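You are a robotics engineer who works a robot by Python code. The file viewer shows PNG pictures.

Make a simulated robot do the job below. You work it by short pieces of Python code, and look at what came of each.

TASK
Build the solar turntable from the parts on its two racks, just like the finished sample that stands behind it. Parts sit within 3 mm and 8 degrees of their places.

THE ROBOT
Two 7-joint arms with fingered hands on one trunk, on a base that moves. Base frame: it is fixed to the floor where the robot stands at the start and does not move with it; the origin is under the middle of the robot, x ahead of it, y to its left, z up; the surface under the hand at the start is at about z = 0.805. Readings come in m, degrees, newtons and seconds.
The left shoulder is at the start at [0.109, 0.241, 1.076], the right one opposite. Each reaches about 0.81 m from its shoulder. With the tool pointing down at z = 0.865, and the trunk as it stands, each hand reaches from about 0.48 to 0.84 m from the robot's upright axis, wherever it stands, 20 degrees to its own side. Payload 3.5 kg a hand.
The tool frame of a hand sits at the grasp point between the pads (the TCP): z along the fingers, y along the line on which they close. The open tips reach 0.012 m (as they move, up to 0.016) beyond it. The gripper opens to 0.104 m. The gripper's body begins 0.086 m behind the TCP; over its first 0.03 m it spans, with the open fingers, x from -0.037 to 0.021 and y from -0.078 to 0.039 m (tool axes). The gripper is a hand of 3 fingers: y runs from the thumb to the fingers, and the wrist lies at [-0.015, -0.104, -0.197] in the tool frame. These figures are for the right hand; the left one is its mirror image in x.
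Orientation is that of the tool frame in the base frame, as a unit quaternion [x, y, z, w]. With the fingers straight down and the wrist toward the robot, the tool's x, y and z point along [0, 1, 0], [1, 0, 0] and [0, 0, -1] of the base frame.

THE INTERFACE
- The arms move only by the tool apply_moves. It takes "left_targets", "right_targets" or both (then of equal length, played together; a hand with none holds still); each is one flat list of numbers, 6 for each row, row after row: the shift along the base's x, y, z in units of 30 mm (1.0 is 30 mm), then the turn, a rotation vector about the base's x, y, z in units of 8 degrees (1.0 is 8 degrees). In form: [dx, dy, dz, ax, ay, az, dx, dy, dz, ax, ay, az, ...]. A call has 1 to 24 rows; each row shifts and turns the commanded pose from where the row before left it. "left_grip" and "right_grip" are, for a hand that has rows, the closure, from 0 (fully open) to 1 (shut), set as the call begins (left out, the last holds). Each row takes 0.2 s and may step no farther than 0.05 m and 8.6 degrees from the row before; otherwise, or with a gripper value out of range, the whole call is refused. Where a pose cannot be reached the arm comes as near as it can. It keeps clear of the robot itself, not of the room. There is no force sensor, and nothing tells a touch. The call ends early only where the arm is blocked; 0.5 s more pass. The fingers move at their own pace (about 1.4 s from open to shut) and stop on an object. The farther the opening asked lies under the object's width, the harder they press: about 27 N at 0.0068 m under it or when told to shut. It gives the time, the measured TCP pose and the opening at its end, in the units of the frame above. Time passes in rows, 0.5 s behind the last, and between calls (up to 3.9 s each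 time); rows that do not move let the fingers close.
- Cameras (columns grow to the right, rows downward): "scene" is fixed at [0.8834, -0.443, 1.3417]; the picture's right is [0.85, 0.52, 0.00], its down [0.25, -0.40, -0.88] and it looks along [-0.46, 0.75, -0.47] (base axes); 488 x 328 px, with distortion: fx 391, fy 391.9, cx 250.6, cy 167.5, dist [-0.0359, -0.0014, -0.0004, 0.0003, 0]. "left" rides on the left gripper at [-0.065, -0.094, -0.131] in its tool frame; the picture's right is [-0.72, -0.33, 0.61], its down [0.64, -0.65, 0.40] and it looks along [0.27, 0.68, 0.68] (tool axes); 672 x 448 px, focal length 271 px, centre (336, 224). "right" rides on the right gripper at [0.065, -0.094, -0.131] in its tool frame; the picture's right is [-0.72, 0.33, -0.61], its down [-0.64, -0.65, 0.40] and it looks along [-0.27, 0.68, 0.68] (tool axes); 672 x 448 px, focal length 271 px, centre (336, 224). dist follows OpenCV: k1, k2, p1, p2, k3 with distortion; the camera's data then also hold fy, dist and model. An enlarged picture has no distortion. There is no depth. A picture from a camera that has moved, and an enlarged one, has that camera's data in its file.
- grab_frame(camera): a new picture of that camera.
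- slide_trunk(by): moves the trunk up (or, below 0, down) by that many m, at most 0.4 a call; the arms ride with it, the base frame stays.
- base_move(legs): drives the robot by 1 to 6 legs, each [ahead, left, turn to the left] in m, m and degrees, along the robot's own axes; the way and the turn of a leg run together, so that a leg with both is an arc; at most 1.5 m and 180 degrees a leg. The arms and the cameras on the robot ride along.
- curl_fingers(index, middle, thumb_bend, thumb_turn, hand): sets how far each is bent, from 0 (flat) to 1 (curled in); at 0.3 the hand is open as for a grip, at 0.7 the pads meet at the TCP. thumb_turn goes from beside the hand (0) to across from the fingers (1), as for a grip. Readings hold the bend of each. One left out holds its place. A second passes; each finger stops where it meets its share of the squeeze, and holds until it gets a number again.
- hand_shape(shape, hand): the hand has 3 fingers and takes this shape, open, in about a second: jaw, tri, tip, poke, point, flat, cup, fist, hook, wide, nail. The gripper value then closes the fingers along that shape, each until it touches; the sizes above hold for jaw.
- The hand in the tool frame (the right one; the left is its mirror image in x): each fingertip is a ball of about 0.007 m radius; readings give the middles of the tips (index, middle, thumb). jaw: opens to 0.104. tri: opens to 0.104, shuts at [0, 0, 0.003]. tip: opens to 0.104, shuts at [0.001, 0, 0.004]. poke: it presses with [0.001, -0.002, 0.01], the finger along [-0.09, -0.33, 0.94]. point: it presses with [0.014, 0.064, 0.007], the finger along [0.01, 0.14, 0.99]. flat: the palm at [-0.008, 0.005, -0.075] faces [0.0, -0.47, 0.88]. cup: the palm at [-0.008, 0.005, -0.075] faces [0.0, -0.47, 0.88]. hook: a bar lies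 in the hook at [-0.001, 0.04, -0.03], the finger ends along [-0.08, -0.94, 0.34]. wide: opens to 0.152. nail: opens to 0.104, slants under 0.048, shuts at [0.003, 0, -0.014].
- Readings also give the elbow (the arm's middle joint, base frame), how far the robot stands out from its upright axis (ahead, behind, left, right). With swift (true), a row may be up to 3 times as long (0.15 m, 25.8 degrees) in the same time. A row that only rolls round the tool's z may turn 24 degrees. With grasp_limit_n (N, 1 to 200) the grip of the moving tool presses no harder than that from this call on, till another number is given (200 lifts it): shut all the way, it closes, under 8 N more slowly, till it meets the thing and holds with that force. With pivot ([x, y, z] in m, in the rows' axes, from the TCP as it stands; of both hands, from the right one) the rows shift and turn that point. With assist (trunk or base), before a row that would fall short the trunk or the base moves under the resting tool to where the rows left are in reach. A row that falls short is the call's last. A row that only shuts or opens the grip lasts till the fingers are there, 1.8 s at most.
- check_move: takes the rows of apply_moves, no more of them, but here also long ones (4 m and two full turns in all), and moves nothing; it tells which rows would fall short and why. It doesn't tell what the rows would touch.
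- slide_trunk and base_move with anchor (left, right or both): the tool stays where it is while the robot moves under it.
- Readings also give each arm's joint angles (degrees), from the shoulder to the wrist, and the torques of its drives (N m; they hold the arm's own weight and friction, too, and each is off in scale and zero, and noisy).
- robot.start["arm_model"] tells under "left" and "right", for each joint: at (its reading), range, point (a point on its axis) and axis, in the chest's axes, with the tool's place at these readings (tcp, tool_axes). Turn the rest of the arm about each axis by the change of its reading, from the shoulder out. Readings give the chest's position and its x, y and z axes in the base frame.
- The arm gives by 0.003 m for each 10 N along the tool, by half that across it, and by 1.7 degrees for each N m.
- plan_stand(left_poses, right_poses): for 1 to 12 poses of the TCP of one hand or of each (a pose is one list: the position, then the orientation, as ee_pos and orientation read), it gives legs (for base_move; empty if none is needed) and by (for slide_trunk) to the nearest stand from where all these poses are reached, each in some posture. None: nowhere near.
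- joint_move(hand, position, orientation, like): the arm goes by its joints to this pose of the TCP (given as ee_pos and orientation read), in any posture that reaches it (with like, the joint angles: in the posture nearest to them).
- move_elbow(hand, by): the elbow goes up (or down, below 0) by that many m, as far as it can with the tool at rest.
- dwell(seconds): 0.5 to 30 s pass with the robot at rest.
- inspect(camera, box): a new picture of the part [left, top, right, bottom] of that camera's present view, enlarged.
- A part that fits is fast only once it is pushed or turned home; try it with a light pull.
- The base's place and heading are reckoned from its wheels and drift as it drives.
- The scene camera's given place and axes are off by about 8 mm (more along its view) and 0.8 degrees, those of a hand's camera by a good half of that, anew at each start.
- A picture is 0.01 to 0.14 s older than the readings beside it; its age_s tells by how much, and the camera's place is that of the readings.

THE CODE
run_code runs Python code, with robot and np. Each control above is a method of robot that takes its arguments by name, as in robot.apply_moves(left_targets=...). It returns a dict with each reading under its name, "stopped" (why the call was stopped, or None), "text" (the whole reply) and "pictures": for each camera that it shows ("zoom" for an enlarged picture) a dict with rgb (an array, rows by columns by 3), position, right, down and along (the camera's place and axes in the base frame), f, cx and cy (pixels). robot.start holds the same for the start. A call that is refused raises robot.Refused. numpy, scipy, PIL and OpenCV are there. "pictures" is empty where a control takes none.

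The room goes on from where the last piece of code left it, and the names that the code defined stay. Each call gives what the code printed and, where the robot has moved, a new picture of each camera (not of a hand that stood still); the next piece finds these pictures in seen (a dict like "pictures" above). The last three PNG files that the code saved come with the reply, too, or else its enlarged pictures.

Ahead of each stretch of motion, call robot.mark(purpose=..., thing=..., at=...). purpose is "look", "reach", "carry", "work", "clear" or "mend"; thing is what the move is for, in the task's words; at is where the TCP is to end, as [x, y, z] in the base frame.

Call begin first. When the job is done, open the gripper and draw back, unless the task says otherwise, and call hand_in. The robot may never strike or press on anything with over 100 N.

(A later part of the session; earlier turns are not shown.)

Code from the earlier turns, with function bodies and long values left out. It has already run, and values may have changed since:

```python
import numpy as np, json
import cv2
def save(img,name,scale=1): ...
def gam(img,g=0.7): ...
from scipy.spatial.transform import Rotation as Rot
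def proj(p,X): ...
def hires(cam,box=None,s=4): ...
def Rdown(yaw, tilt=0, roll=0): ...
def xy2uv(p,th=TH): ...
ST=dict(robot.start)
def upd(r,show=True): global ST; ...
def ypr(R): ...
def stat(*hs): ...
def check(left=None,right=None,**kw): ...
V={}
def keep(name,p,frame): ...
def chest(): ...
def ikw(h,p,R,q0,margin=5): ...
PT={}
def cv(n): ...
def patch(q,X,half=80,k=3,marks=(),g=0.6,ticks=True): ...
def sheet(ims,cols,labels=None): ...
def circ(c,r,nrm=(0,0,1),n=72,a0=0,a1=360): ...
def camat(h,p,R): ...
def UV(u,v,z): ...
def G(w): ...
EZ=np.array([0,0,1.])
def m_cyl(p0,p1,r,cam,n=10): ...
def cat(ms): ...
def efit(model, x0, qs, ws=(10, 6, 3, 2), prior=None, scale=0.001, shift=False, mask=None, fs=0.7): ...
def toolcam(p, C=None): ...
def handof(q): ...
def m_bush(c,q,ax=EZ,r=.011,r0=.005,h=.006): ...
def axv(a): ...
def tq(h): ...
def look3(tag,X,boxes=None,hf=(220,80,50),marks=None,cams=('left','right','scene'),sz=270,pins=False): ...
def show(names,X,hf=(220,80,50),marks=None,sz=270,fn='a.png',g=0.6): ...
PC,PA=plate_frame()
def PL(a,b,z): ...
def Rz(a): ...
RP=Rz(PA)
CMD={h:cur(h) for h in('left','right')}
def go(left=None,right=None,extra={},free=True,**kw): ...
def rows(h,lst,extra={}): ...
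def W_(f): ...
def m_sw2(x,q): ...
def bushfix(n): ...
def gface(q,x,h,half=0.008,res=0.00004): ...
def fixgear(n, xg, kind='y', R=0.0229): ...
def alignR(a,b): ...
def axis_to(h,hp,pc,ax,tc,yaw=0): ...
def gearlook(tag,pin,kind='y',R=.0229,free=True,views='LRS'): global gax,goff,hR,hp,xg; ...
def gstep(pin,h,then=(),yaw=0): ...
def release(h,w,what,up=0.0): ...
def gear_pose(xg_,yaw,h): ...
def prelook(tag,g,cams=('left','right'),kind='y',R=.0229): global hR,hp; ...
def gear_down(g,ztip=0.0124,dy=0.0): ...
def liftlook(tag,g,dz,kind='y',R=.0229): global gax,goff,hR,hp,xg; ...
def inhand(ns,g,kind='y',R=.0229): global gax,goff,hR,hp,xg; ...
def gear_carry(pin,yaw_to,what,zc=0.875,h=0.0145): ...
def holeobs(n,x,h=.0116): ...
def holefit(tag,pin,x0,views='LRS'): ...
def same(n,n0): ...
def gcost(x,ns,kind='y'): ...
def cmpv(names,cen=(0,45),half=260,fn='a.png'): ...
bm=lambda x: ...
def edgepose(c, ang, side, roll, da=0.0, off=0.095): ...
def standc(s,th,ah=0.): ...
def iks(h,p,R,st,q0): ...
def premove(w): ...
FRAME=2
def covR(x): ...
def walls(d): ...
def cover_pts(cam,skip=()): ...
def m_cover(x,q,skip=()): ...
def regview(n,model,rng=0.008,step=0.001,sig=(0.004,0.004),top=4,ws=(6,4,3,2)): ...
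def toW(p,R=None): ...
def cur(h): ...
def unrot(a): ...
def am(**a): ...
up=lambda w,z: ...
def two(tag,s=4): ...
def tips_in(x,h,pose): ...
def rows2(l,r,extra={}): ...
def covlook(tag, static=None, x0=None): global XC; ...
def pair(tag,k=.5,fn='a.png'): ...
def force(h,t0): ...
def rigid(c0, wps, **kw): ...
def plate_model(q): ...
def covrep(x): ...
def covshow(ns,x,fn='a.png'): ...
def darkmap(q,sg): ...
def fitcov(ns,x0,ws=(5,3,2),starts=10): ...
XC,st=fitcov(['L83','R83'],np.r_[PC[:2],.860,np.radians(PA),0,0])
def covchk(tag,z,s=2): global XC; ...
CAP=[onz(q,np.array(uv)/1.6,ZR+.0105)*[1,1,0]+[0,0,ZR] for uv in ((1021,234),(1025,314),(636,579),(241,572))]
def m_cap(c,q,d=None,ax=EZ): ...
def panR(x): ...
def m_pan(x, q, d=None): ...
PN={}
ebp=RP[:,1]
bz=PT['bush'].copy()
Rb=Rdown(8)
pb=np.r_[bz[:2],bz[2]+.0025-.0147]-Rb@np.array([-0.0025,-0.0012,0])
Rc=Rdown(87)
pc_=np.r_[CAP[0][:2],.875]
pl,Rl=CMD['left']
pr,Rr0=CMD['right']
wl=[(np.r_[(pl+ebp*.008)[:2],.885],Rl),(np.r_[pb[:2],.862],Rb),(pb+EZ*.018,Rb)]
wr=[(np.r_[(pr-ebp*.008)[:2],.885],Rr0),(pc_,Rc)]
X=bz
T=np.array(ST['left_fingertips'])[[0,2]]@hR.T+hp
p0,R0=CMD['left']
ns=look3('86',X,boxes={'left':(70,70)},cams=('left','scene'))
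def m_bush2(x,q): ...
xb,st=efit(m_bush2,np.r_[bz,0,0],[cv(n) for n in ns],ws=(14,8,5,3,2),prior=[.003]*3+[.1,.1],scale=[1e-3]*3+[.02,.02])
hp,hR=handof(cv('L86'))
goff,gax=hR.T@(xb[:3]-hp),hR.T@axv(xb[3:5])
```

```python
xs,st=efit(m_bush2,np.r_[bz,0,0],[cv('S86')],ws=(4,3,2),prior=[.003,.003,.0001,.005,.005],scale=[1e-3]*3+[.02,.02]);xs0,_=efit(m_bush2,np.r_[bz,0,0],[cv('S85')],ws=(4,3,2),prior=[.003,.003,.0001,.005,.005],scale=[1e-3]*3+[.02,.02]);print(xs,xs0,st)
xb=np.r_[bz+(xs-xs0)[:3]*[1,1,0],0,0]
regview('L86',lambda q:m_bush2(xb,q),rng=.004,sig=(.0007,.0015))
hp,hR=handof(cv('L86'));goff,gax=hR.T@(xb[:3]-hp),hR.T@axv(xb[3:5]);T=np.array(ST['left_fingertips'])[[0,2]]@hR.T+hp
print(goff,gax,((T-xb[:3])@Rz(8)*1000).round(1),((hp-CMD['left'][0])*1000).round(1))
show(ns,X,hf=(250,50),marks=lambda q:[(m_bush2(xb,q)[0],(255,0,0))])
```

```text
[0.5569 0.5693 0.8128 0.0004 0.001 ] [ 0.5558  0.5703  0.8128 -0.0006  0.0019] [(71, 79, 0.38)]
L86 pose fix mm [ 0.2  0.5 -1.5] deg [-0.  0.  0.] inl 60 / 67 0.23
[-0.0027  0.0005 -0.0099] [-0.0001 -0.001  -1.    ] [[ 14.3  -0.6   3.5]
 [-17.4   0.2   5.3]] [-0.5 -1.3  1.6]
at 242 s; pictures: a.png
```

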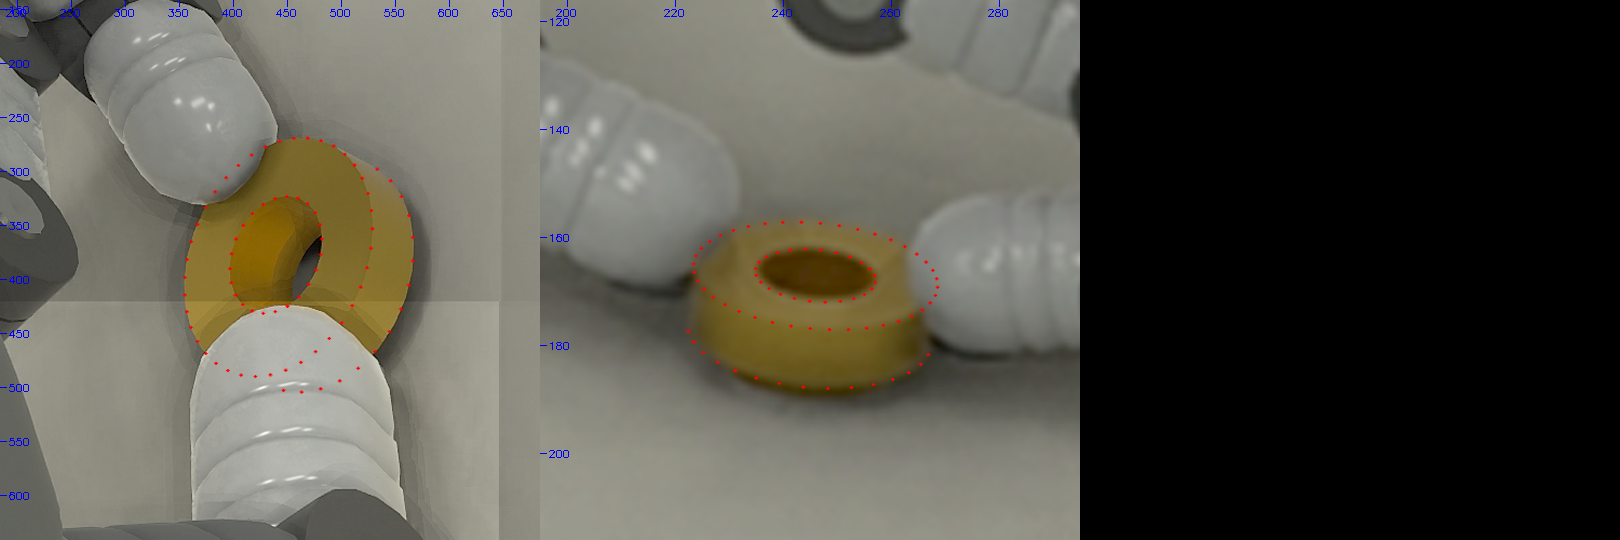

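```python
robot.mark(purpose="carry", thing="brass bush", at=[float(x) for x in PL(0,0,.851)])
rows('left',[(0,0,.003),(0,0,.003)])
def toolfit(n,model,x0,ws=(10,6,3,2),prior=[.003]*3+[.1,.1]):
    # fit in the tool frame, z flipped so that slopes stay small
    q=toolcam(V[n]);F=np.diag([1.,-1,-1]);q=dict(q,**{k:F@q[k] for k in('position','right','down','along')})
    x,st=efit(model,x0,[q],ws=ws,prior=prior,scale=[1e-3]*3+[.02]*(len(x0)-3));return x,st,q
F_=np.diag([1.,-1,-1]);xt=np.r_[F_@goff,0,0]
ns=look3('87',X+[0,0,.005],boxes={'left':(70,70)},cams=('left','scene'))
print(ST['left_width'],ST['left_fingertips'],ST['time_s'])
for n in ('L86','L87'): x,st,q=toolfit(n,m_bush2,xt);print(n,(x[:3]*1000).round(2),np.degrees(x[3:]).round(1),st)
cmpv(['L85','L86','L87'],half=200,fn='b.png');show(ns,X,hf=(250,50))
```

```text
0.0145 [[-0.0034, 0.0139, -0.0131], [0.0089, -0.0032, -0.0585], [-0.0034, -0.0159, -0.0153]] 243.2
L86 [-2.74 -0.46  9.89] [-0.1  0.1] [(59, 79, 0.2)]
L87 [-2.14 -1.02  9.13] [3.3 6.1] [(17, 79, 0.57)]
at 243 s; pictures: scene, left, b.png, a.png
```

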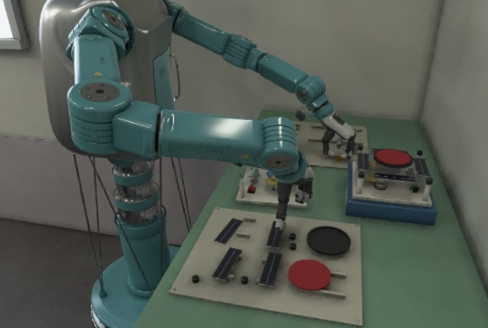

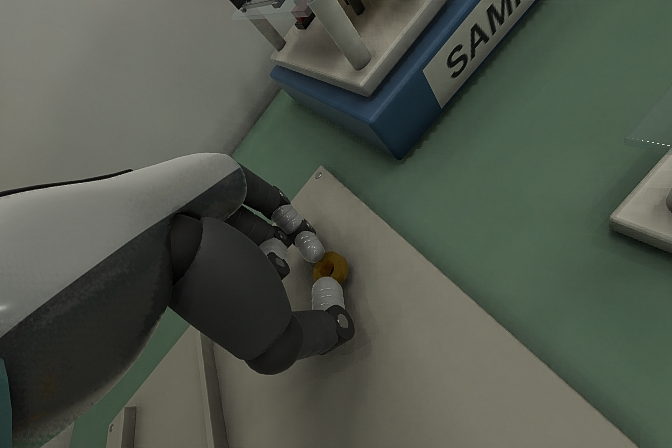

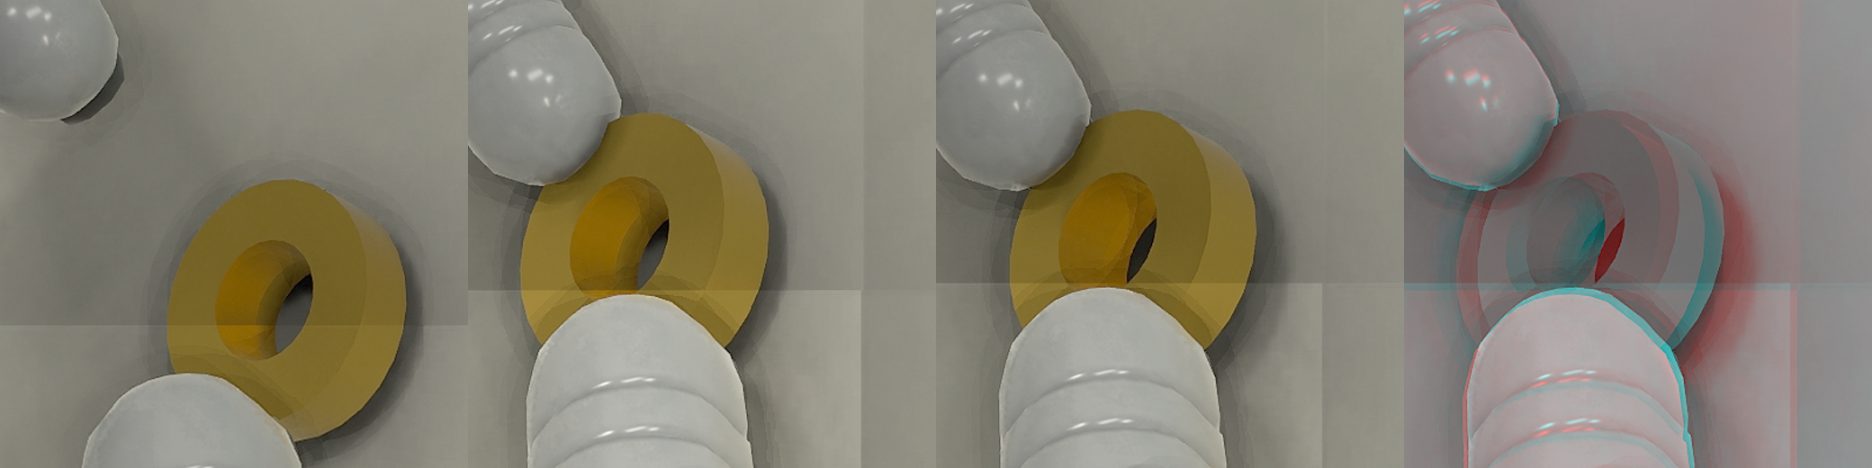

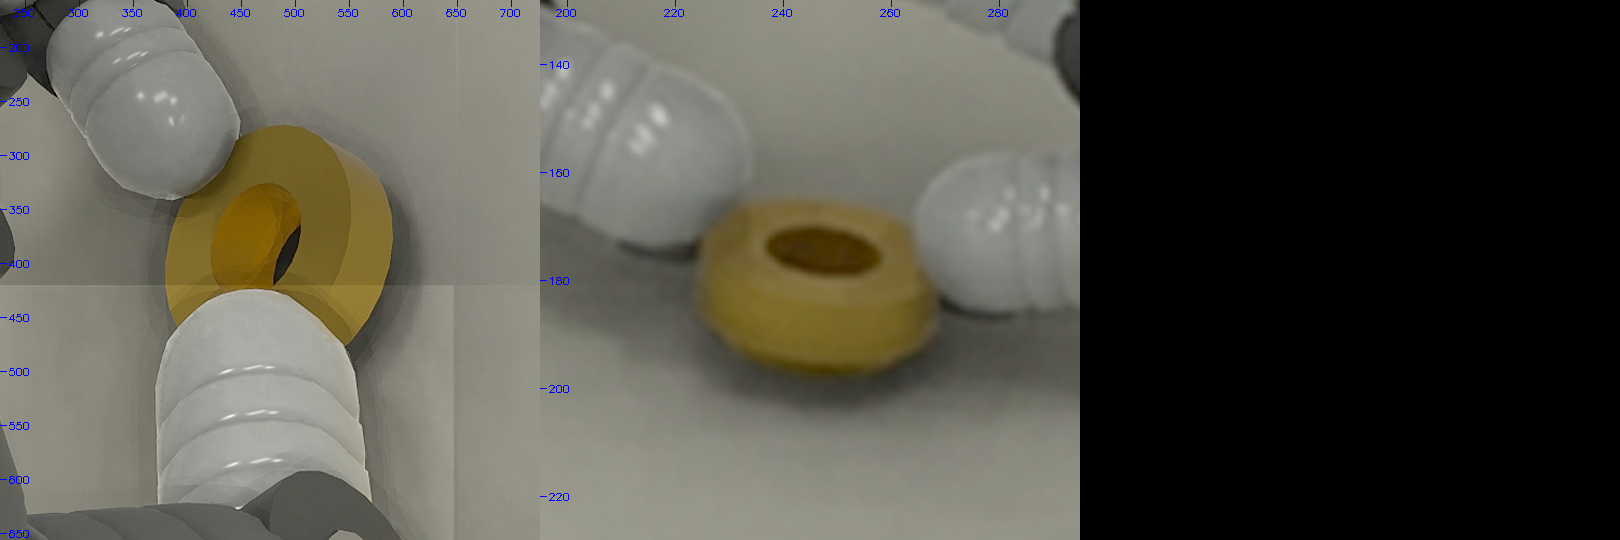

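```python
def multi(fn,x0,sd,n=14,seed=0):
    rng=np.random.default_rng(seed);o=[]
    for i in range(n):
        r=fn(np.array(x0)+rng.normal(size=len(x0))*sd*(i>0));o.append((sum(s[0]-s[0]*0.1*s[2] for s in r[1]),r))
    o.sort(key=lambda c:-c[0]);return o[0][1]
ns=look3('88',X+[0,0,.005],boxes={'left':(70,70)},cams=('left','scene'))
for n in ('L87','L88'):
    x,st,q=multi(lambda x0:toolfit(n,m_bush2,x0,ws=(14,8,5,3,2)),xt+[0,0,-.0015,0,0],np.array([.001]*3+[.05,.05]));print(n,(x[:3]*1000).round(2),np.degrees(x[3:]).round(1),st)
hp,hR=handof(cv('L88'));xw=np.r_[hp+hR@F_@x[:3],0,0];a=hR@F_@axv(x[3:5]);xw[3:]=a[:2]/a[2]
xs,st=efit(m_bush2,xw,[cv('S88')],ws=(4,3,2),prior=[.001,.001,.003,.1,.1],scale=[1e-3]*3+[.02,.02]);print(xw,xs,np.degrees(xs[3:]),st)
save(sheet([patch(q,x[:3],180,1.5,[(m_bush2(x,q)[0],(255,0,0))]),patch(cv('S88'),xs[:3],45,6,[(m_bush2(xs,cv('S88'))[0],(255,0,0))])],2),'a.png')
```

```text
L87 [-3.97 -0.48  8.62] [ 0.4 -1.5] [(58, 79, 0.31)]
L88 [-3.99 -0.45  8.65] [ 0.4 -1.5] [(58, 79, 0.31)]
[0.5577 0.5689 0.8155 0.0265 0.0118] [0.5577 0.5689 0.8154 0.031  0.0215] [1.7783 1.2324] [(66, 79, 0.37)]
at 243 s; pictures: a.png
```

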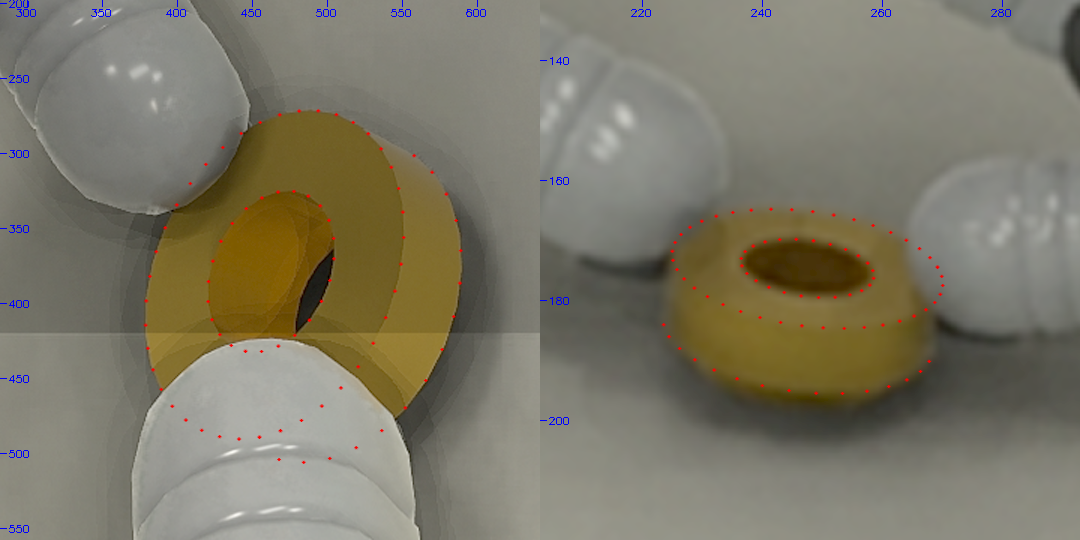

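```python
goff,gax=F_@x[:3],F_@axv(x[3:5]);xt=x.copy()
def carry(h,tc,yaw,zc,what,at=None,**kw):
    p0,R0=CMD[h];Q=Rz(yaw-ypr(R0)[0])@alignR(R0@gax,EZ);R1=Q@R0;p1=tc-R1@goff
    robot.mark(purpose='carry',thing=what,at=list(map(float,p1 if at is None else at)))
    zc=max(zc,p1[2]+.004);k=dict(acc=0.01,vend=0.004,blend=0.025,free=False);k.update(kw)
    return go(**{h:[(np.r_[p0[:2],zc],R0),(np.r_[p1[:2],zc],R1),(p1,R1)]},**k)
carry('left',PL(0,0,.882),2,.882,'brass bush',at=PL(0,0,.8525))
def m_shaft(c,q,z0=.856,z1=.868): return cat([m_cyl(np.r_[c[:2],z0],np.r_[c[:2],z1],.005,q['position'],8)])
def both(tag,s=4,bl=[240,100,672,448],br=[60,0,400,230]):
    keep('L'+tag,hires('left',bl,s),FRAME);keep('R'+tag,hires('right',br,6),FRAME)
both('89')
XCs=XC.copy()
def top_model(q): return cat([plate_model(q),m_cover(XCs,q)])
regview('L89',top_model,rng=.002,sig=(.001,.0015));regview('R89',top_model,rng=.003,sig=(.001,.0015))
def heldfit(tag,h,model,sd=np.array([.0007]*3+[.03,.03]),views='LR'):
    global hp,hR,xw,goff,gax
    hp,hR=handof(cv(h[0].upper()+tag));a=hR@gax;x0=np.r_[hp+hR@goff,a[:2]/a[2]];qs=[cv(c+tag) for c in views]
    xw,st=multi(lambda x0:efit(model,x0,qs,ws=(8,5,3,2),prior=[.003]*3+[.1,.1],scale=[1e-3]*3+[.02,.02]),x0,sd,8)
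    no,na=hR.T@(xw[:3]-hp),hR.T@axv(xw[3:5]);print('in-hand change mm',((no-goff)*1000).round(1),'deg',np.degrees(na-gax).round(1),st,'hand-cmd',((hp-CMD[h][0])*1000).round(1),tq(h),ST[h+'_width']);goff,gax=no,na
heldfit('89','left',m_bush2)
xs,st=efit(lambda x,q:m_shaft(x,q),PC[:2],[cv('L89'),cv('R89')],ws=(6,3,2),prior=[.001,.001]);print('shaft',((xs-PC[:2])*1000).round(2),st,'hole',((XCs[:2]-PC[:2])*1000).round(2))
print('bush',((xw[:3]-PL(0,0,.861))*1000).round(2),np.degrees(xw[3:]).round(1))
show(['L89','R89'],PL(0,0,.872),hf=(200,130),marks=lambda q:[(m_bush2(xw,q)[0],(255,0,0)),(m_shaft(xs,q)[0],(0,255,0))])
```

```text
left 13 rows; err mm [-0.1  0.3 -0.4] deg [-0.15  0.18  0.11] w 0.0144 elbow uv [0.37  0.486 1.079] tq [12.26, -2.93, 4.85, 1.7]
L89 pose fix mm [-0.3 -0.5 -0.4] deg [-0.18  0.07 -0.08] inl 329 / 417 0.51
R89 pose fix mm [1.4 0.3 0.9] deg [-0.15 -0.04  0.  ] inl 350 / 460 0.55
in-hand change mm [-0.4 -0.2 -0.3] deg [0.1 1.1 0. ] [(61, 79, 0.45), (45, 79, 0.63)] hand-cmd [-0.2 -0.5  0.5] [12.26 -2.93  4.85  1.7  -0.44  0.34  0.06] 0.0144
shaft [-0.06 -0.15] [(12, 16, 0.56), (16, 16, 0.79)] hole [-0.13 -0.46]
bush [-0.34 -0.86 21.84] [1.2 0.4]
at 246 s; pictures: scene, left, a.png
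```

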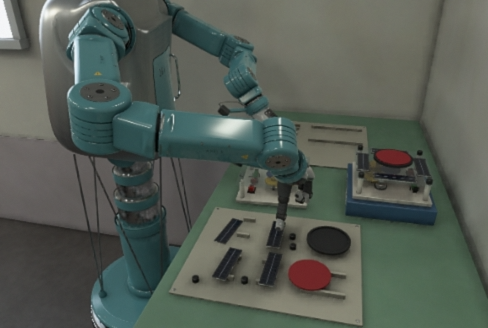

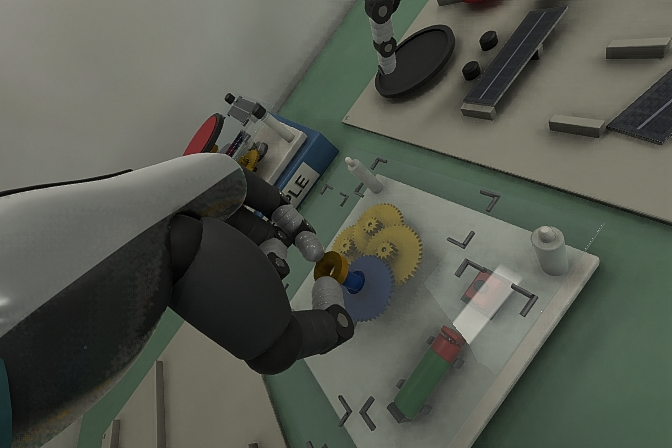

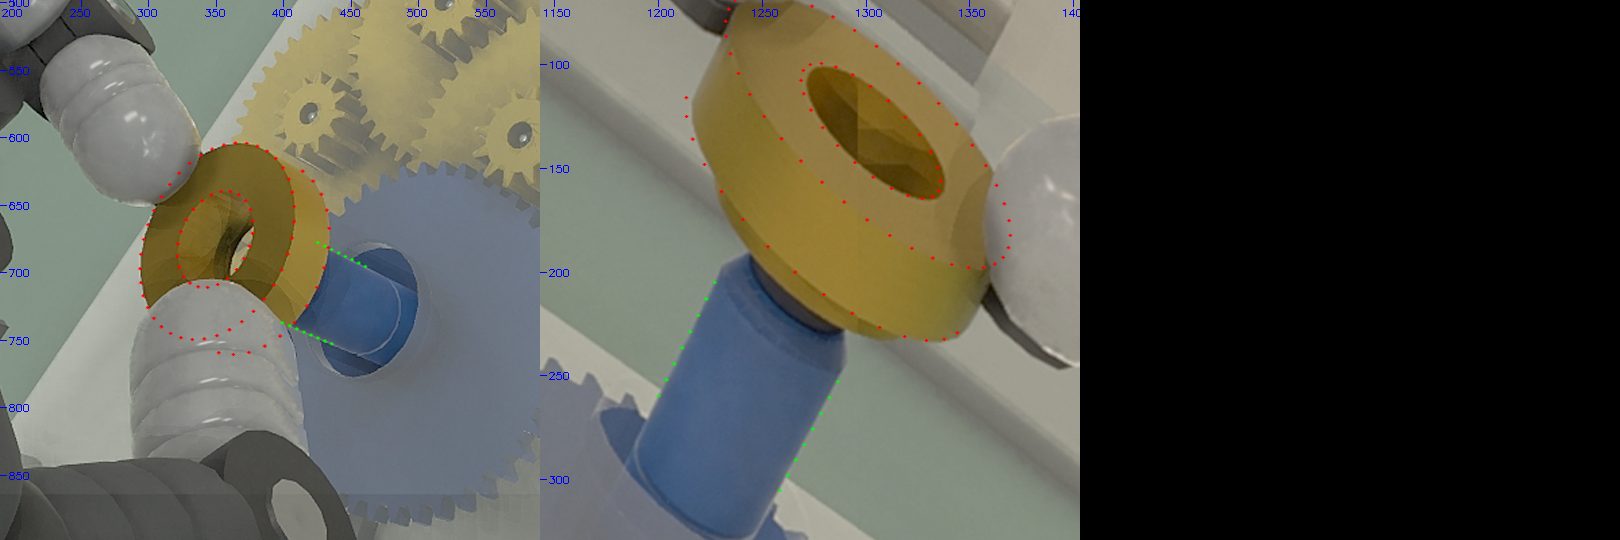

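```python
rows('left',[(.00025,.00055,-.002,.3,-.9,0),(0,0,-.002),(0,0,-.003),(0,0,-.004),(0,0,-.004),(0,0,-.0025)])
def bushlook(tag):
    both(tag);regview('L'+tag,top_model,rng=.002,sig=(.001,.0015));regview('R'+tag,top_model,rng=.002,sig=(.001,.0015))
    heldfit(tag,'left',m_bush2);print('bush',((xw[:3]-PL(0,0,.861))*1000).round(2),np.degrees(xw[3:]).round(1))
    show(['L'+tag,'R'+tag],PL(0,0,.86),hf=(200,130),marks=lambda q:[(m_bush2(xw,q)[0],(255,0,0)),(circ(XCs[:3],.008,EZ,24),(0,255,0))])
bushlook('90')
```

```text
L90 pose fix mm [ 0.2  0.3 -0.3] deg [-0.15 -0.08 -0.  ] inl 304 / 397 0.49
R90 pose fix mm [1.4 0.3 0.9] deg [-0.15 -0.04 -0.01] inl 319 / 426 0.54
in-hand change mm [0.1 0.2 0.4] deg [-0.9  0.8  0. ] [(48, 79, 0.48), (57, 79, 0.63)] hand-cmd [ 0.1 -0.1  0.9] [11.47 -4.23  5.12  1.87 -0.54  0.28  0.05] 0.0144
bush [0.33 0.08 4.31] [ 1.2 -1. ]
at 248 s; pictures: scene, left, a.png
```

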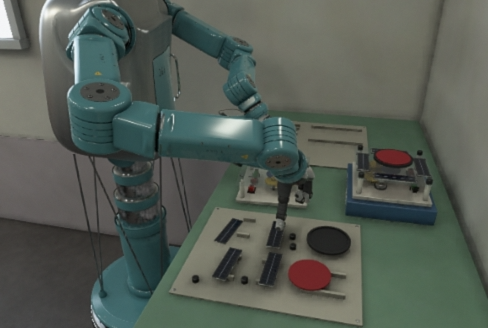

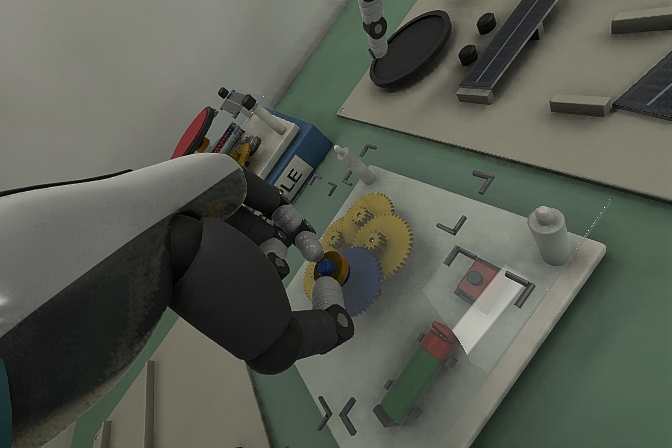

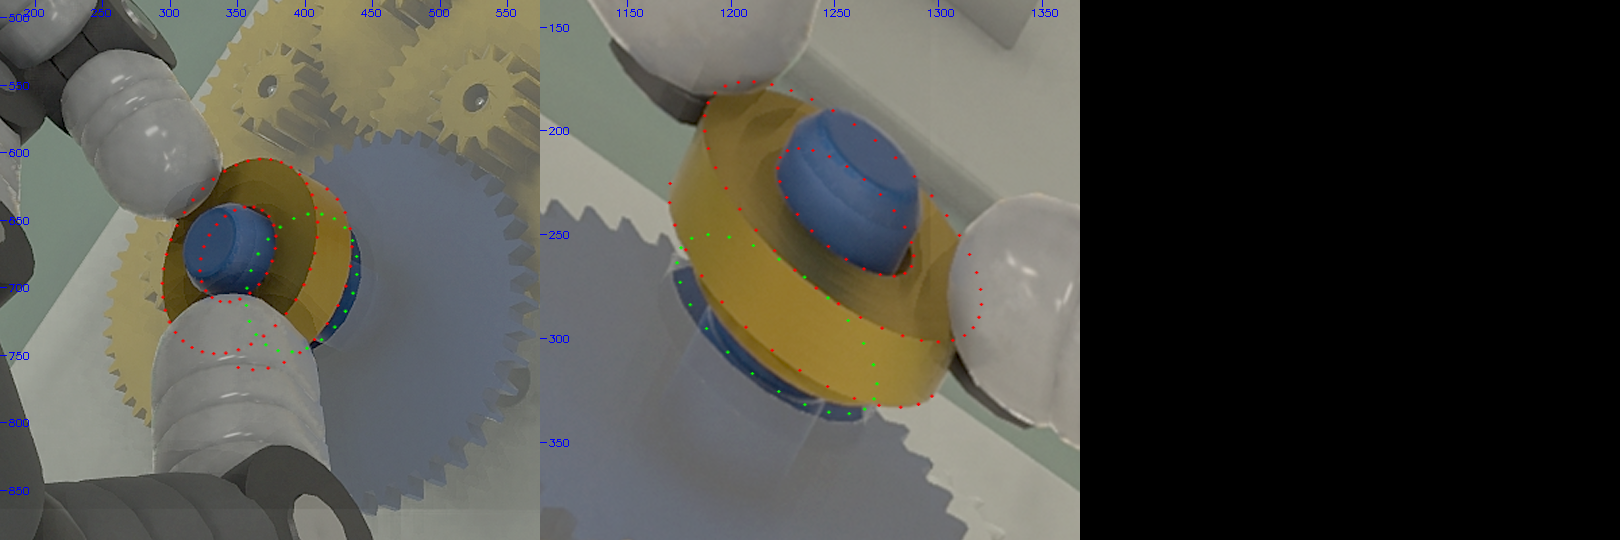

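```python
robot.mark(purpose="work", thing="brass bush", at=[float(x) for x in CMD['left'][0]-EZ*.0043])
rows('left',[(-.0004,-.00045,-.0008,-.5,-.6,0),(0,0,-.0015),(0,0,-.002),(0,0,-.0015),(0,0,-.0012)])
bushlook('91')
```

```text
L91 pose fix mm [0.4 0.3 0.3] deg [-0.21 -0.   -0.06] inl 304 / 381 0.47
R91 pose fix mm [1.2 0.4 0.9] deg [-0.17 -0.06 -0.03] inl 327 / 449 0.56
in-hand change mm [ 0.   0.2 -0.2] deg [ 0.7 -0.1 -0. ] [(51, 79, 0.4), (55, 79, 0.33)] hand-cmd [ 0.7 -0.2  3.4] [ 9.16 -2.96  3.35  1.05 -0.1   0.33  0.03] 0.0145
bush [ 0.49 -0.3   0.01] [0.1 0.3]
at 249 s; pictures: scene, left, a.png
```

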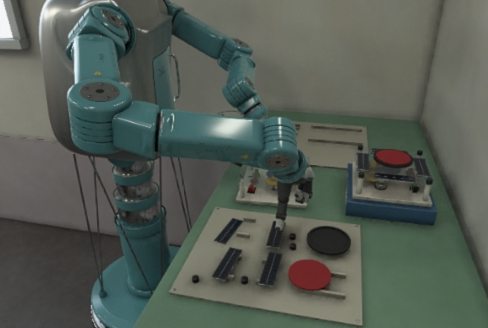

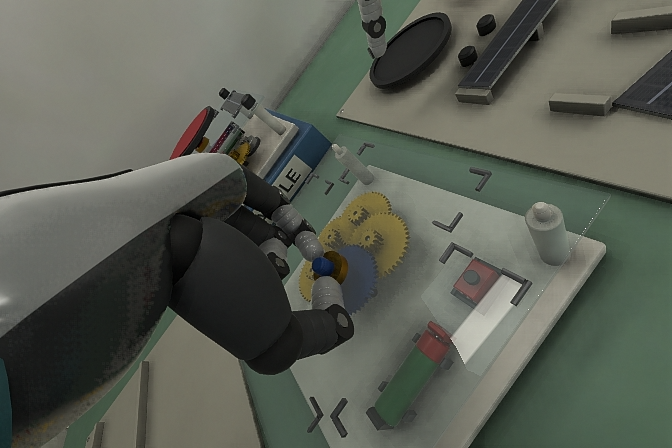

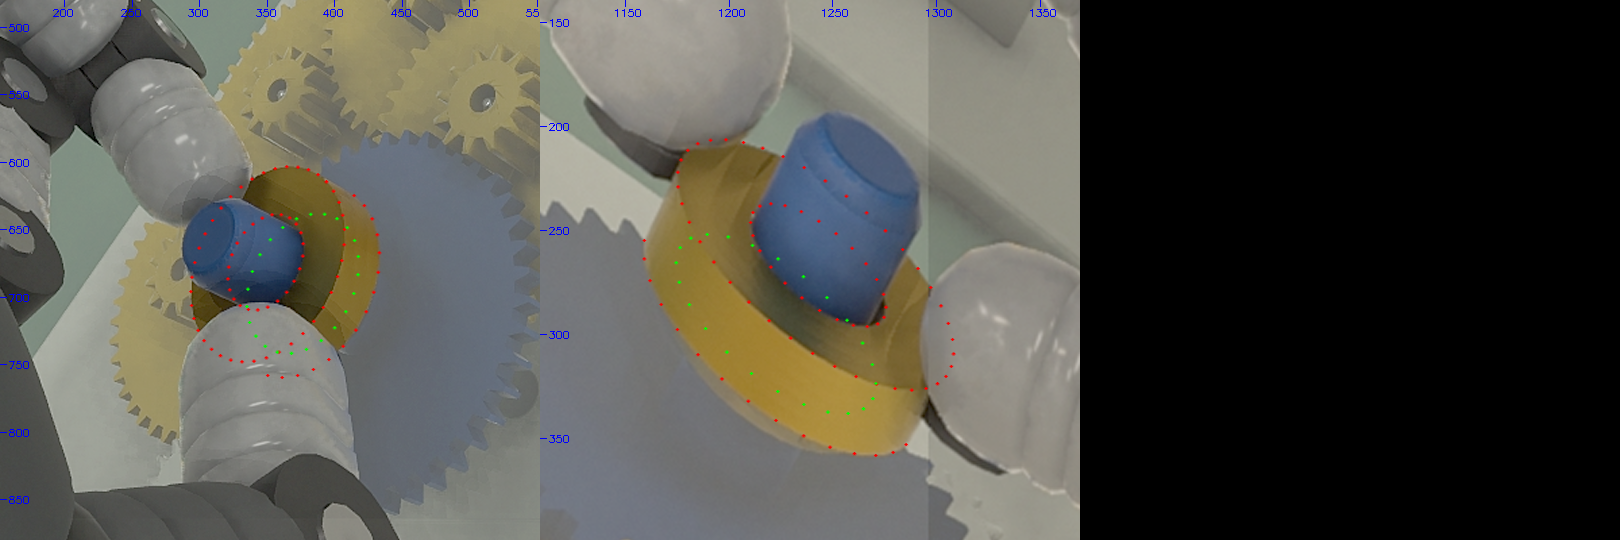

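```python
rows('left',[(0,0,-.001),(0,0,-.001),(0,0,0),(0,0,.0025),(0,0,.0025),(0,0,.0012),(0,0,.001)])
both('92');regview('L92',plate_model,rng=.002,sig=(.001,.0015));regview('R92',plate_model,rng=.002,sig=(.001,.0015))
heldfit('92','left',m_bush2);print('bush',((xw[:3]-PL(0,0,.861))*1000).round(2),np.degrees(xw[3:]).round(1))
XC,st=fitcov(['L92','R92'],XCs,starts=4);print(st);covrep(XC)
show(['L92','R92'],PL(0,0,.86),hf=(200,130),marks=lambda q:[(m_bush2(xw,q)[0],(255,0,0))])
```

```text
L92 pose fix mm [ 0.1 -1.  -0.1] deg [-0.17 -0.09  0.  ] inl 197 / 251 0.42
R92 pose fix mm [1.5 0.3 0.8] deg [-0.13  0.   -0.03] inl 229 / 302 0.49
in-hand change mm [ 0.1 -0.4  0.1] deg [-0.5 -2.5 -0.1] [(53, 79, 0.37), (56, 79, 0.39)] hand-cmd [-0.1 -1.1 -1.3] [12.36 -3.54  5.17  2.41 -0.33  0.12  0.03] 0.0144
bush [-0.68 -1.09  0.48] [-2.3 -0.4]
[(140, 224, 0.34), (109, 224, 0.62)]
cover - plate mm [-0.33 -0.56  0.13] yaw 0.02 tilt [-0.03  0.02]
   P1 [-0.26 -0.69  0.06]   P2 [-0.46 -0.64  0.14]   P3 [-0.4  -0.44  0.2 ]   P4 [-0.2  -0.49  0.12]
at 250 s; pictures: scene, a.png
```

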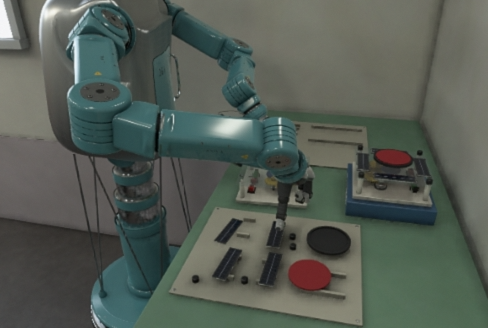

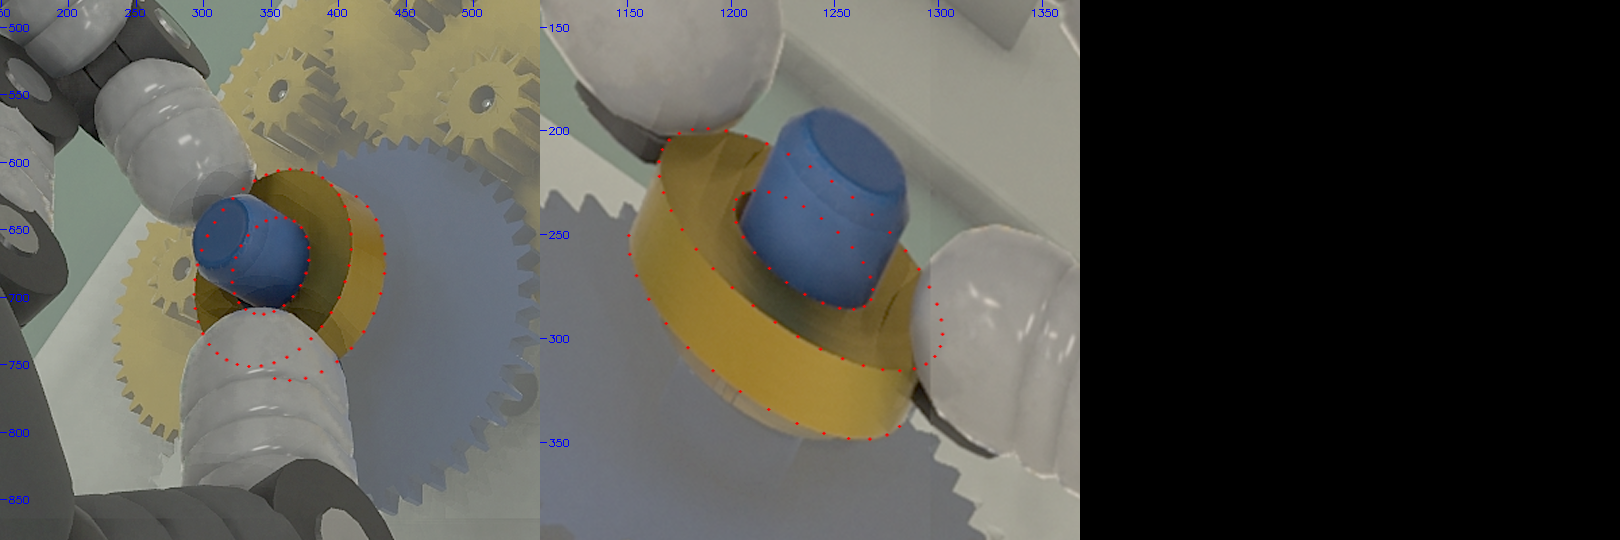

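```python
B1=np.array(ST['robot x, y, heading'])
def trunkc(dz):
    hd=B1[2];pit=np.radians(7.5-6.9*dz/.12);c=np.r_[B1[:2],0]+Rz(hd)@[0.0478-0.040*dz/.12,0,1.2016+dz]
    return c,Rz(hd)@Rot.from_rotvec([0,pit,0]).as_matrix()
print(trunkc(0)[0],chest()[0])
tg={'cap0':(CAP[0]+[0,0,.016],87),'cap3':(CAP[3]+[0,0,.016],45),'P4':(W_('P4')+[0,0,.018],60),'P1':(W_('P1')+[0,0,.018],60),'P2':(W_('P2')+[0,0,.018],60),'A':(PN['A'][:3]-[0,0,.008],7),'C':(PN['C'][:3]-[0,0,.008],11.5),'near':(PL(-.068,0,.85),PA),'left':(PL(0,.068,.85),PA+90),'right':(PL(0,-.068,.85),PA+90),'plat':(UV(.704,-.041,.82),19),'mat':(UV(.674,-.153,.82),19)}
for dz in (0,.06,.1):
    print('trunk',dz)
    for k,(p,yaw) in tg.items():
        q,e,el,_,mg=iks('right',p,Rdown(yaw),trunkc(dz),np.array([50,65,-65,100,50,-55,30.]) if yaw<80 else np.array([55,70,-62,90,100,-50,-50.]));print('  ',k,q.round(0),'e%.3f'%e,'margin %.0f'%mg)
```

```text
[0.0256 0.3039 1.2016] [0.0264 0.3038 1.2018]
trunk 0
   cap0 [ 51.  68. -61.  78. 112. -52. -67.] e0.000 margin 52
   cap3 [  2. 109. -62. 104.  59.  19.  27.] e0.000 margin 38
   P4 [ 42.  80. -65. 138.  38. -46.  41.] e0.000 margin 6
   P1 [ 49.  46. -69. 135.  27. -76.  50.] e0.000 margin 9
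   P2 [ 60.  39. -66. 103.  44. -62.  30.] e0.000 margin 41
   A [ 25.  85. -66. 132.   7. -60. 102.] e0.000 margin 12
   C [ 31.  98. -73. 116.  10. -30.  97.] e0.000 margin 28
   near [ 41.  49. -68. 138.  12. -95.  82.] e0.000 margin 6
   left [ 61.  44. -70.  99.  85. -57. -37.] e0.000 margin 45
   right [ 56.  62. -64.  99. 101. -59. -59.] e0.000 margin 45
   plat [ 51.  62. -59.  87.  44. -48.  45.] e0.000 margin 57
   mat [ 46.  75. -60.  83.  61. -34.  30.] e0.000 margin 61
trunk 0.06
   cap0 [ 47.  57. -62.  61. 114. -51. -77.] e0.000 margin 50
   cap3 [  6.  95. -63.  93.  40.  13.  40.] e0.000 margin 51
   P4 [ 36.  73. -68. 127.  32. -41.  40.] e0.000 margin 17
   P1 [ 42.  44. -73. 123.  22. -65.  49.] e0.000 margin 21
   P2 [ 54.  35. -69.  91.  42. -52.  27.] e0.000 margin 53
   A [ 19.  74. -66. 118.   2. -57. 101.] e0.000 margin 26
   C [ 20.  86. -67. 104.   6. -29.  98.] e0.000 margin 40
   near [ 34.  46. -70. 126.   6. -84.  82.] e0.000 margin 18
   left [ 55.  38. -73.  86.  87. -52. -47.] e0.000 margin 58
   right [ 50.  55. -68.  86. 102. -55. -68.] e0.000 margin 58
   plat [ 47.  53. -62.  72.  42. -40.  42.] e0.000 margin 70
   mat [ 43.  64. -64.  68.  62. -28.  24.] e0.000 margin 66
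trunk 0.1
   cap0 [ 45.  48. -62.  45. 116. -53. -87.] e0.000 margin 43
   cap3 [ 26.  86. -84.  84.  31.  13.  47.] e0.000 margin 60
   P4 [ 32.  67. -71. 118.  29. -37.  39.] e0.000 margin 26
   P1 [ 38.  42. -75. 115.  19. -58.  48.] e0.000 margin 29
   P2 [ 51.  31. -72.  81.  42. -45.  24.] e0.000 margin 54
   A [ 16.  67. -66. 109.  -0. -53.  99.] e0.000 margin 35
   C [ 15.  78. -64.  95.   5. -27.  94.] e0.000 margin 49
   near [ 30.  44. -71. 116.   3. -77.  82.] e0.000 margin 28
   left [ 51.  33. -74.  76.  90. -50. -56.] e0.000 margin 56
   right [ 47.  49. -69.  76. 104. -54. -75.] e0.000 margin 60
   plat [ 45.  45. -64.  58.  44. -33.  37.] e0.000 margin 56
   mat [ 43.  56. -67.  54.  70. -23.  14.] e0.000 margin 52
at 250 s; pictures: none, as the robot has not moved
```

```python
pts=np.array([PL(a,b,z) for a in(-.085,.085) for b in (-.085,.085) for z in (.85,.875)]+[PL(0,0,.89)]);o=[]
for a in np.arange(-.12,.1,.02):
  for b in (.19,.21,.23):
    for z in (.87,.89,.91):
      for yaw in range(-50,21,10):
        R=Rdown(PA+yaw);p=PL(a,b,z);q=camat('left',p,R);uv=proj(q,pts)
        free=np.where(uv[:,1]<140,uv[:,0]-20,np.where(uv[:,1]<250,uv[:,0]-(245+(uv[:,1]-140)*.75),uv[:,0]-365))
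        m=min(free.min(),(660-uv[:,0]).min(),(uv[:,1]-10).min(),(438-uv[:,1]).min())
        if m>10:o.append((np.linalg.norm(q['position']-PL(0,0,.86)),a,b,z,yaw,m))
o.sort();print(np.round(o[:12],3))
for d,a,b,z,yaw,m in o[:12:3]:
    q,e,el,_,mg=iks('left',PL(a,b,z),Rdown(PA+yaw),trunkc(.06),np.array(ST['left_joint angles']));print(q.round(0),e,xy2uv(el).round(2),mg)
```

```text
[]
at 250 s; pictures: none, as the robot has not moved
```

```python
pts=np.array([PL(a,b,z) for a in(-.08,.08) for b in (-.08,.08) for z in (.85,.87)]+[PL(0,0,.89)]);o=[]
for a in np.arange(-.14,.1,.02):
  for b in (.19,.21,.23,.26):
    for z in (.87,.89,.91,.94):
      for yaw in range(-60,21,10):
       for tilt in (0,12):
        for roll in (0,12):
          R=Rdown(PA+yaw,tilt,-roll);p=PL(a,b,z);q=camat('left',p,R);uv=proj(q,pts)
          free=np.where(uv[:,1]<140,uv[:,0]-20,np.where(uv[:,1]<250,uv[:,0]-(245+(uv[:,1]-140)*.75),uv[:,0]-360))
          m=min(free.min(),(665-uv[:,0]).min(),(uv[:,1]-5).min(),(443-uv[:,1]).min())
          if m>8:o.append((np.linalg.norm(q['position']-PL(0,0,.86)),a,b,z,yaw,tilt,roll,m))
o.sort();np.set_printoptions(suppress=True);print(np.round(o[:14],3))
for d,a,b,z,yaw,tilt,roll,m in o[:14:2]:
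    q,e,el,_,mg=iks('left',PL(a,b,z),Rdown(PA+yaw,tilt,-roll),trunkc(.06),np.array(ST['left_joint angles']));print(q.round(0),round(e,4),xy2uv(el).round(2),round(mg))
```

```text
[[  0.286   0.      0.19    0.89  -30.      0.     12.     15.76 ]
 [  0.286   0.02    0.19    0.87  -40.     12.     12.      9.479]
 [  0.289  -0.02    0.19    0.87  -30.     12.     12.     14.468]
 [  0.289   0.04    0.19    0.89  -40.     12.     12.     15.121]
 [  0.291  -0.04    0.19    0.89  -20.      0.     12.     20.385]
 [  0.291   0.02    0.19    0.89  -40.      0.     12.     12.447]
 [  0.293   0.      0.19    0.87  -40.     12.     12.     20.783]
 [  0.293  -0.02    0.19    0.89  -30.      0.     12.     20.793]
 [  0.294   0.04    0.19    0.87  -50.     12.     12.     16.3  ]
 [  0.295   0.02    0.19    0.89  -40.     12.     12.     36.516]
 [  0.296   0.06    0.19    0.91  -40.      0.     12.      9.502]
 [  0.297   0.      0.19    0.89  -40.      0.     12.     19.658]
 [  0.297  -0.06    0.19    0.87  -20.     12.     12.     16.65 ]
 [  0.298   0.04    0.19    0.89  -50.      0.     12.     11.599]]
[ 71.  27. -93.  94.  53. -41.  44.] 0.0 [0.31 0.67 1.15] 50
[ 64.  32. -96. 102.  21. -34.  67.] 0.0 [0.28 0.69 1.12] 42
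[ 66.  30. -92. 107.  35. -53.  66.] 0.0 [0.29 0.69 1.13] 37
[  72.   30. -104.   92.   42.  -20.   48.] 0.0 [0.3  0.69 1.15] 43
[  95.   10. -143.   74.   60.   14.   56.] 0.0001 [0.36 0.61 1.24] 4
[ 76.  19. -92.  72.  84. -39.   7.] 0.0 [0.34 0.64 1.17] 42
[ 59.  34. -97. 113.   6. -50.  84.] 0.0 [0.26 0.7  1.1 ] 31
at 250 s; pictures: none, as the robot has not moved
```

```python
rows('left',[(.0005,.0005,-.0022)])
release('left',0.028,'brass bush',up=0.0005)
robot.mark(purpose="clear", thing="brass bush", at=[float(x) for x in CMD['left'][0]+EZ*.06])
r=upd(robot.slide_trunk(by=0.06));print(r['stopped'],ST['chest position'])
for h in ('left','right'): print(h,cur(h)[0]-CMD[h][0]);CMD[h]=cur(h)
robot.mark(purpose="reach", thing="black cap", at=[float(x) for x in CAP[0]+[0,0,.016]])
upd(robot.hand_shape(shape='jaw',hand='right'))
WATCH=(PL(0,.20,.895),Rdown(PA-35,0,-12))
def cap_pose(c,yaw,h): R=Rdown(yaw);return c+EZ*h-R@np.array([-.002,.0005,0]),R
w=cap_pose(CAP[0],87,.034)
go(left=[WATCH],right=[(w[0]+EZ*.02,w[1]),w],acc=.01,vend=.005,extra=dict(right_grip=G(.026)))
stat('right')
X=CAP[0]+[0,0,.008];ns=look3('93',X,boxes={'right':(80,80)})
show(ns,X,hf=(100,330,60),marks=lambda q:[(m_cap(CAP[0],q)[0],(255,0,0))])
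```

```text
None [0.0133, 0.2972, 1.2612]
left [ 0.0002 -0.0002  0.0594]
right [0.0009 0.0007 0.059 ]
left 10 rows; err mm [-0.   0.3  0.2] deg [-0.16  0.07  0.24] w 0.028 elbow uv [0.272 0.655 1.07 ] tq [12.71, -0.43, 4.49, 3.18]
right 10 rows; err mm [0.  0.3 0.4] deg [ 0.    0.   -0.04] w 0.0265 elbow uv [ 0.328 -0.16   1.098] tq [9.63, 7.59, 3.46, 2.65]
right p [0.6021 0.1686 0.8384] yaw/tilt/roll [86.96 -0.    0.  ] w 0.0265 jaw elbow [0.3617, -0.0445, 1.0981] q [31.0, 52.0, -27.8, 67.4, 92.3, -64.2, -69.9]
   tips [[0.0066, 0.0197, 0.0041], [-0.0112, 0.02, 0.0039], [-0.0004, -0.0214, 0.0033]] bend [0.6, 0.6, 0.6, 1.0]
at 257 s; pictures: scene, right, left, a.png
```

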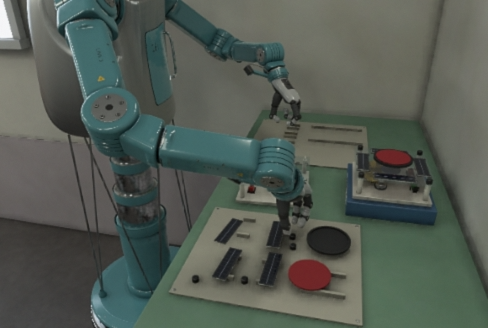

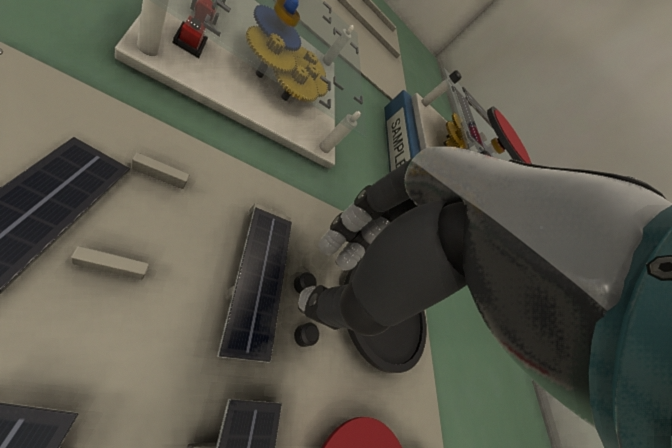

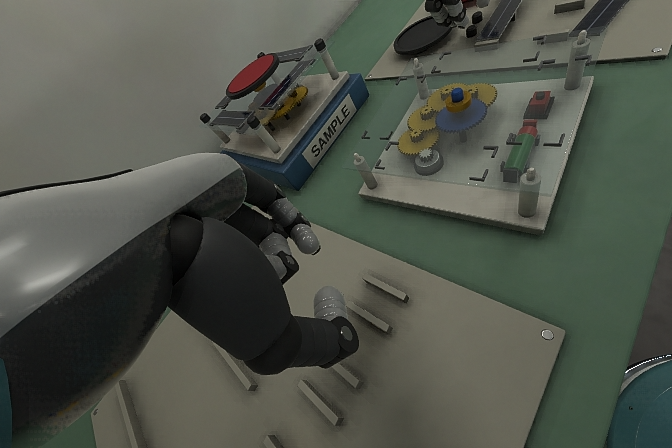

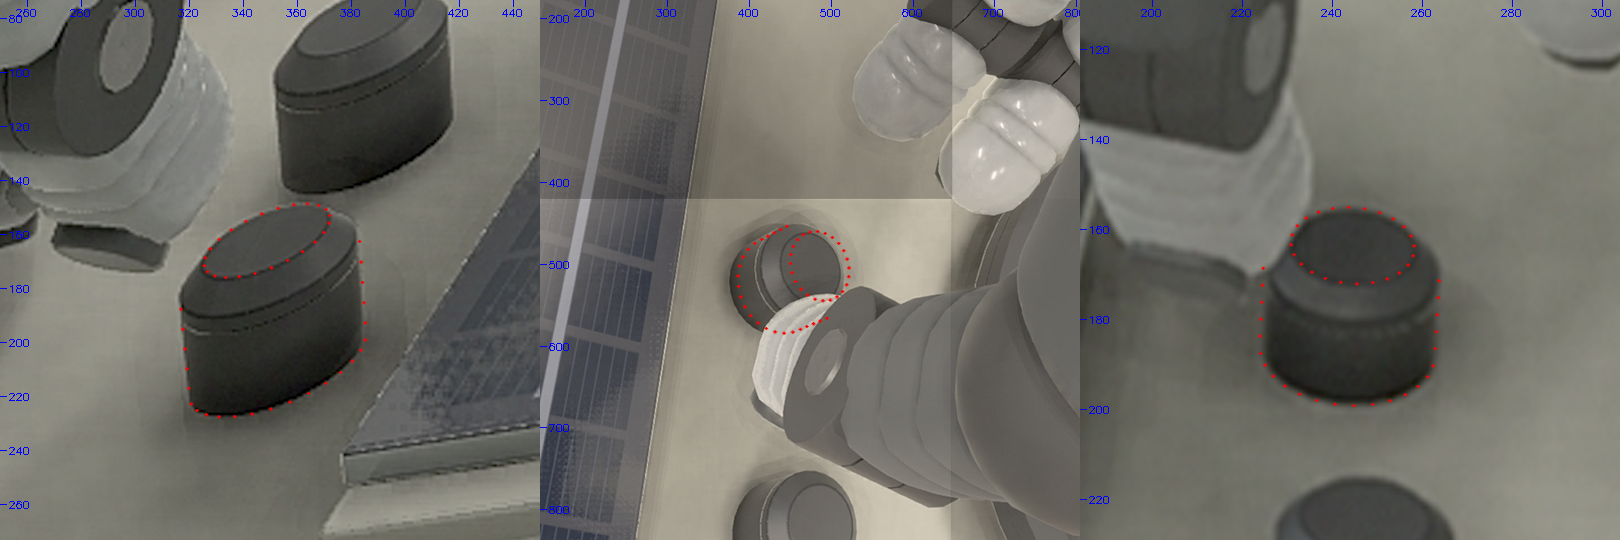

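```python
keep('R93w',hires('right',[200,190,345,370],5),FRAME)
regview('R93w',lambda q:cat([m_cap(CAP[0],q),m_cap(CAP[1],q),m_pan(PN['B'],q)]),rng=.003,sig=(.001,.0015))
hp,hR=handof(cv('R93w'));print('hand-cmd',((hp-CMD['right'][0])*1000).round(1))
def goto_true(h,w,hp,hR,**kw):
    p0,R0=CMD[h];k=dict(acc=.005,vend=.002,free=False);k.update(kw)
    return go(**{h:[(p0+w[0]-hp,w[1]@hR.T@R0)]},**k)
w=cap_pose(CAP[0],87,.0142);goto_true('right',w,hp,hR)
ns=look3('94',X,boxes={'right':(80,80)})
rows('right',[(0,0,0),(0,0,0),(0,0,0)],extra=dict(right_grip=1.0,grasp_limit_n=12))
ns2=look3('95',X,boxes={'right':(80,80)});stat('right')
save(sheet([patch(cv(n),X,h_,270/h_,[(m_cap(CAP[0],cv(n))[0],(255,0,0))]) for n,h_ in zip(ns+ns2,(135,270,67)*2)],3),'a.png')
```

```text
R93w pose fix mm [0.7 0.  0.6] deg [ 0.16 -0.    0.01] inl 138 / 160 0.41
hand-cmd [ 0.8 -1.   0.2]
right 4 rows; err mm [ 1.  -2.2  1. ] deg [ 0.22 -0.09  0.04] w 0.0265 elbow uv [ 0.326 -0.154  1.087] tq [10.58, 7.4, 3.26, 2.03]
right p [0.6011 0.1681 0.8206] yaw/tilt/roll [86.96 -0.24  0.34] w 0.0066 jaw elbow [0.3576, -0.0354, 1.0889] q [31.3, 49.8, -28.3, 63.6, 91.8, -63.7, -72.4]
   tips [[0.0065, 0.0077, 0.0025], [-0.0108, 0.009, 0.0044], [0.0001, -0.0092, 0.0025]] bend [0.7, 0.69, 0.67, 1.0]
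at 261 s; pictures: scene, right, a.png
```

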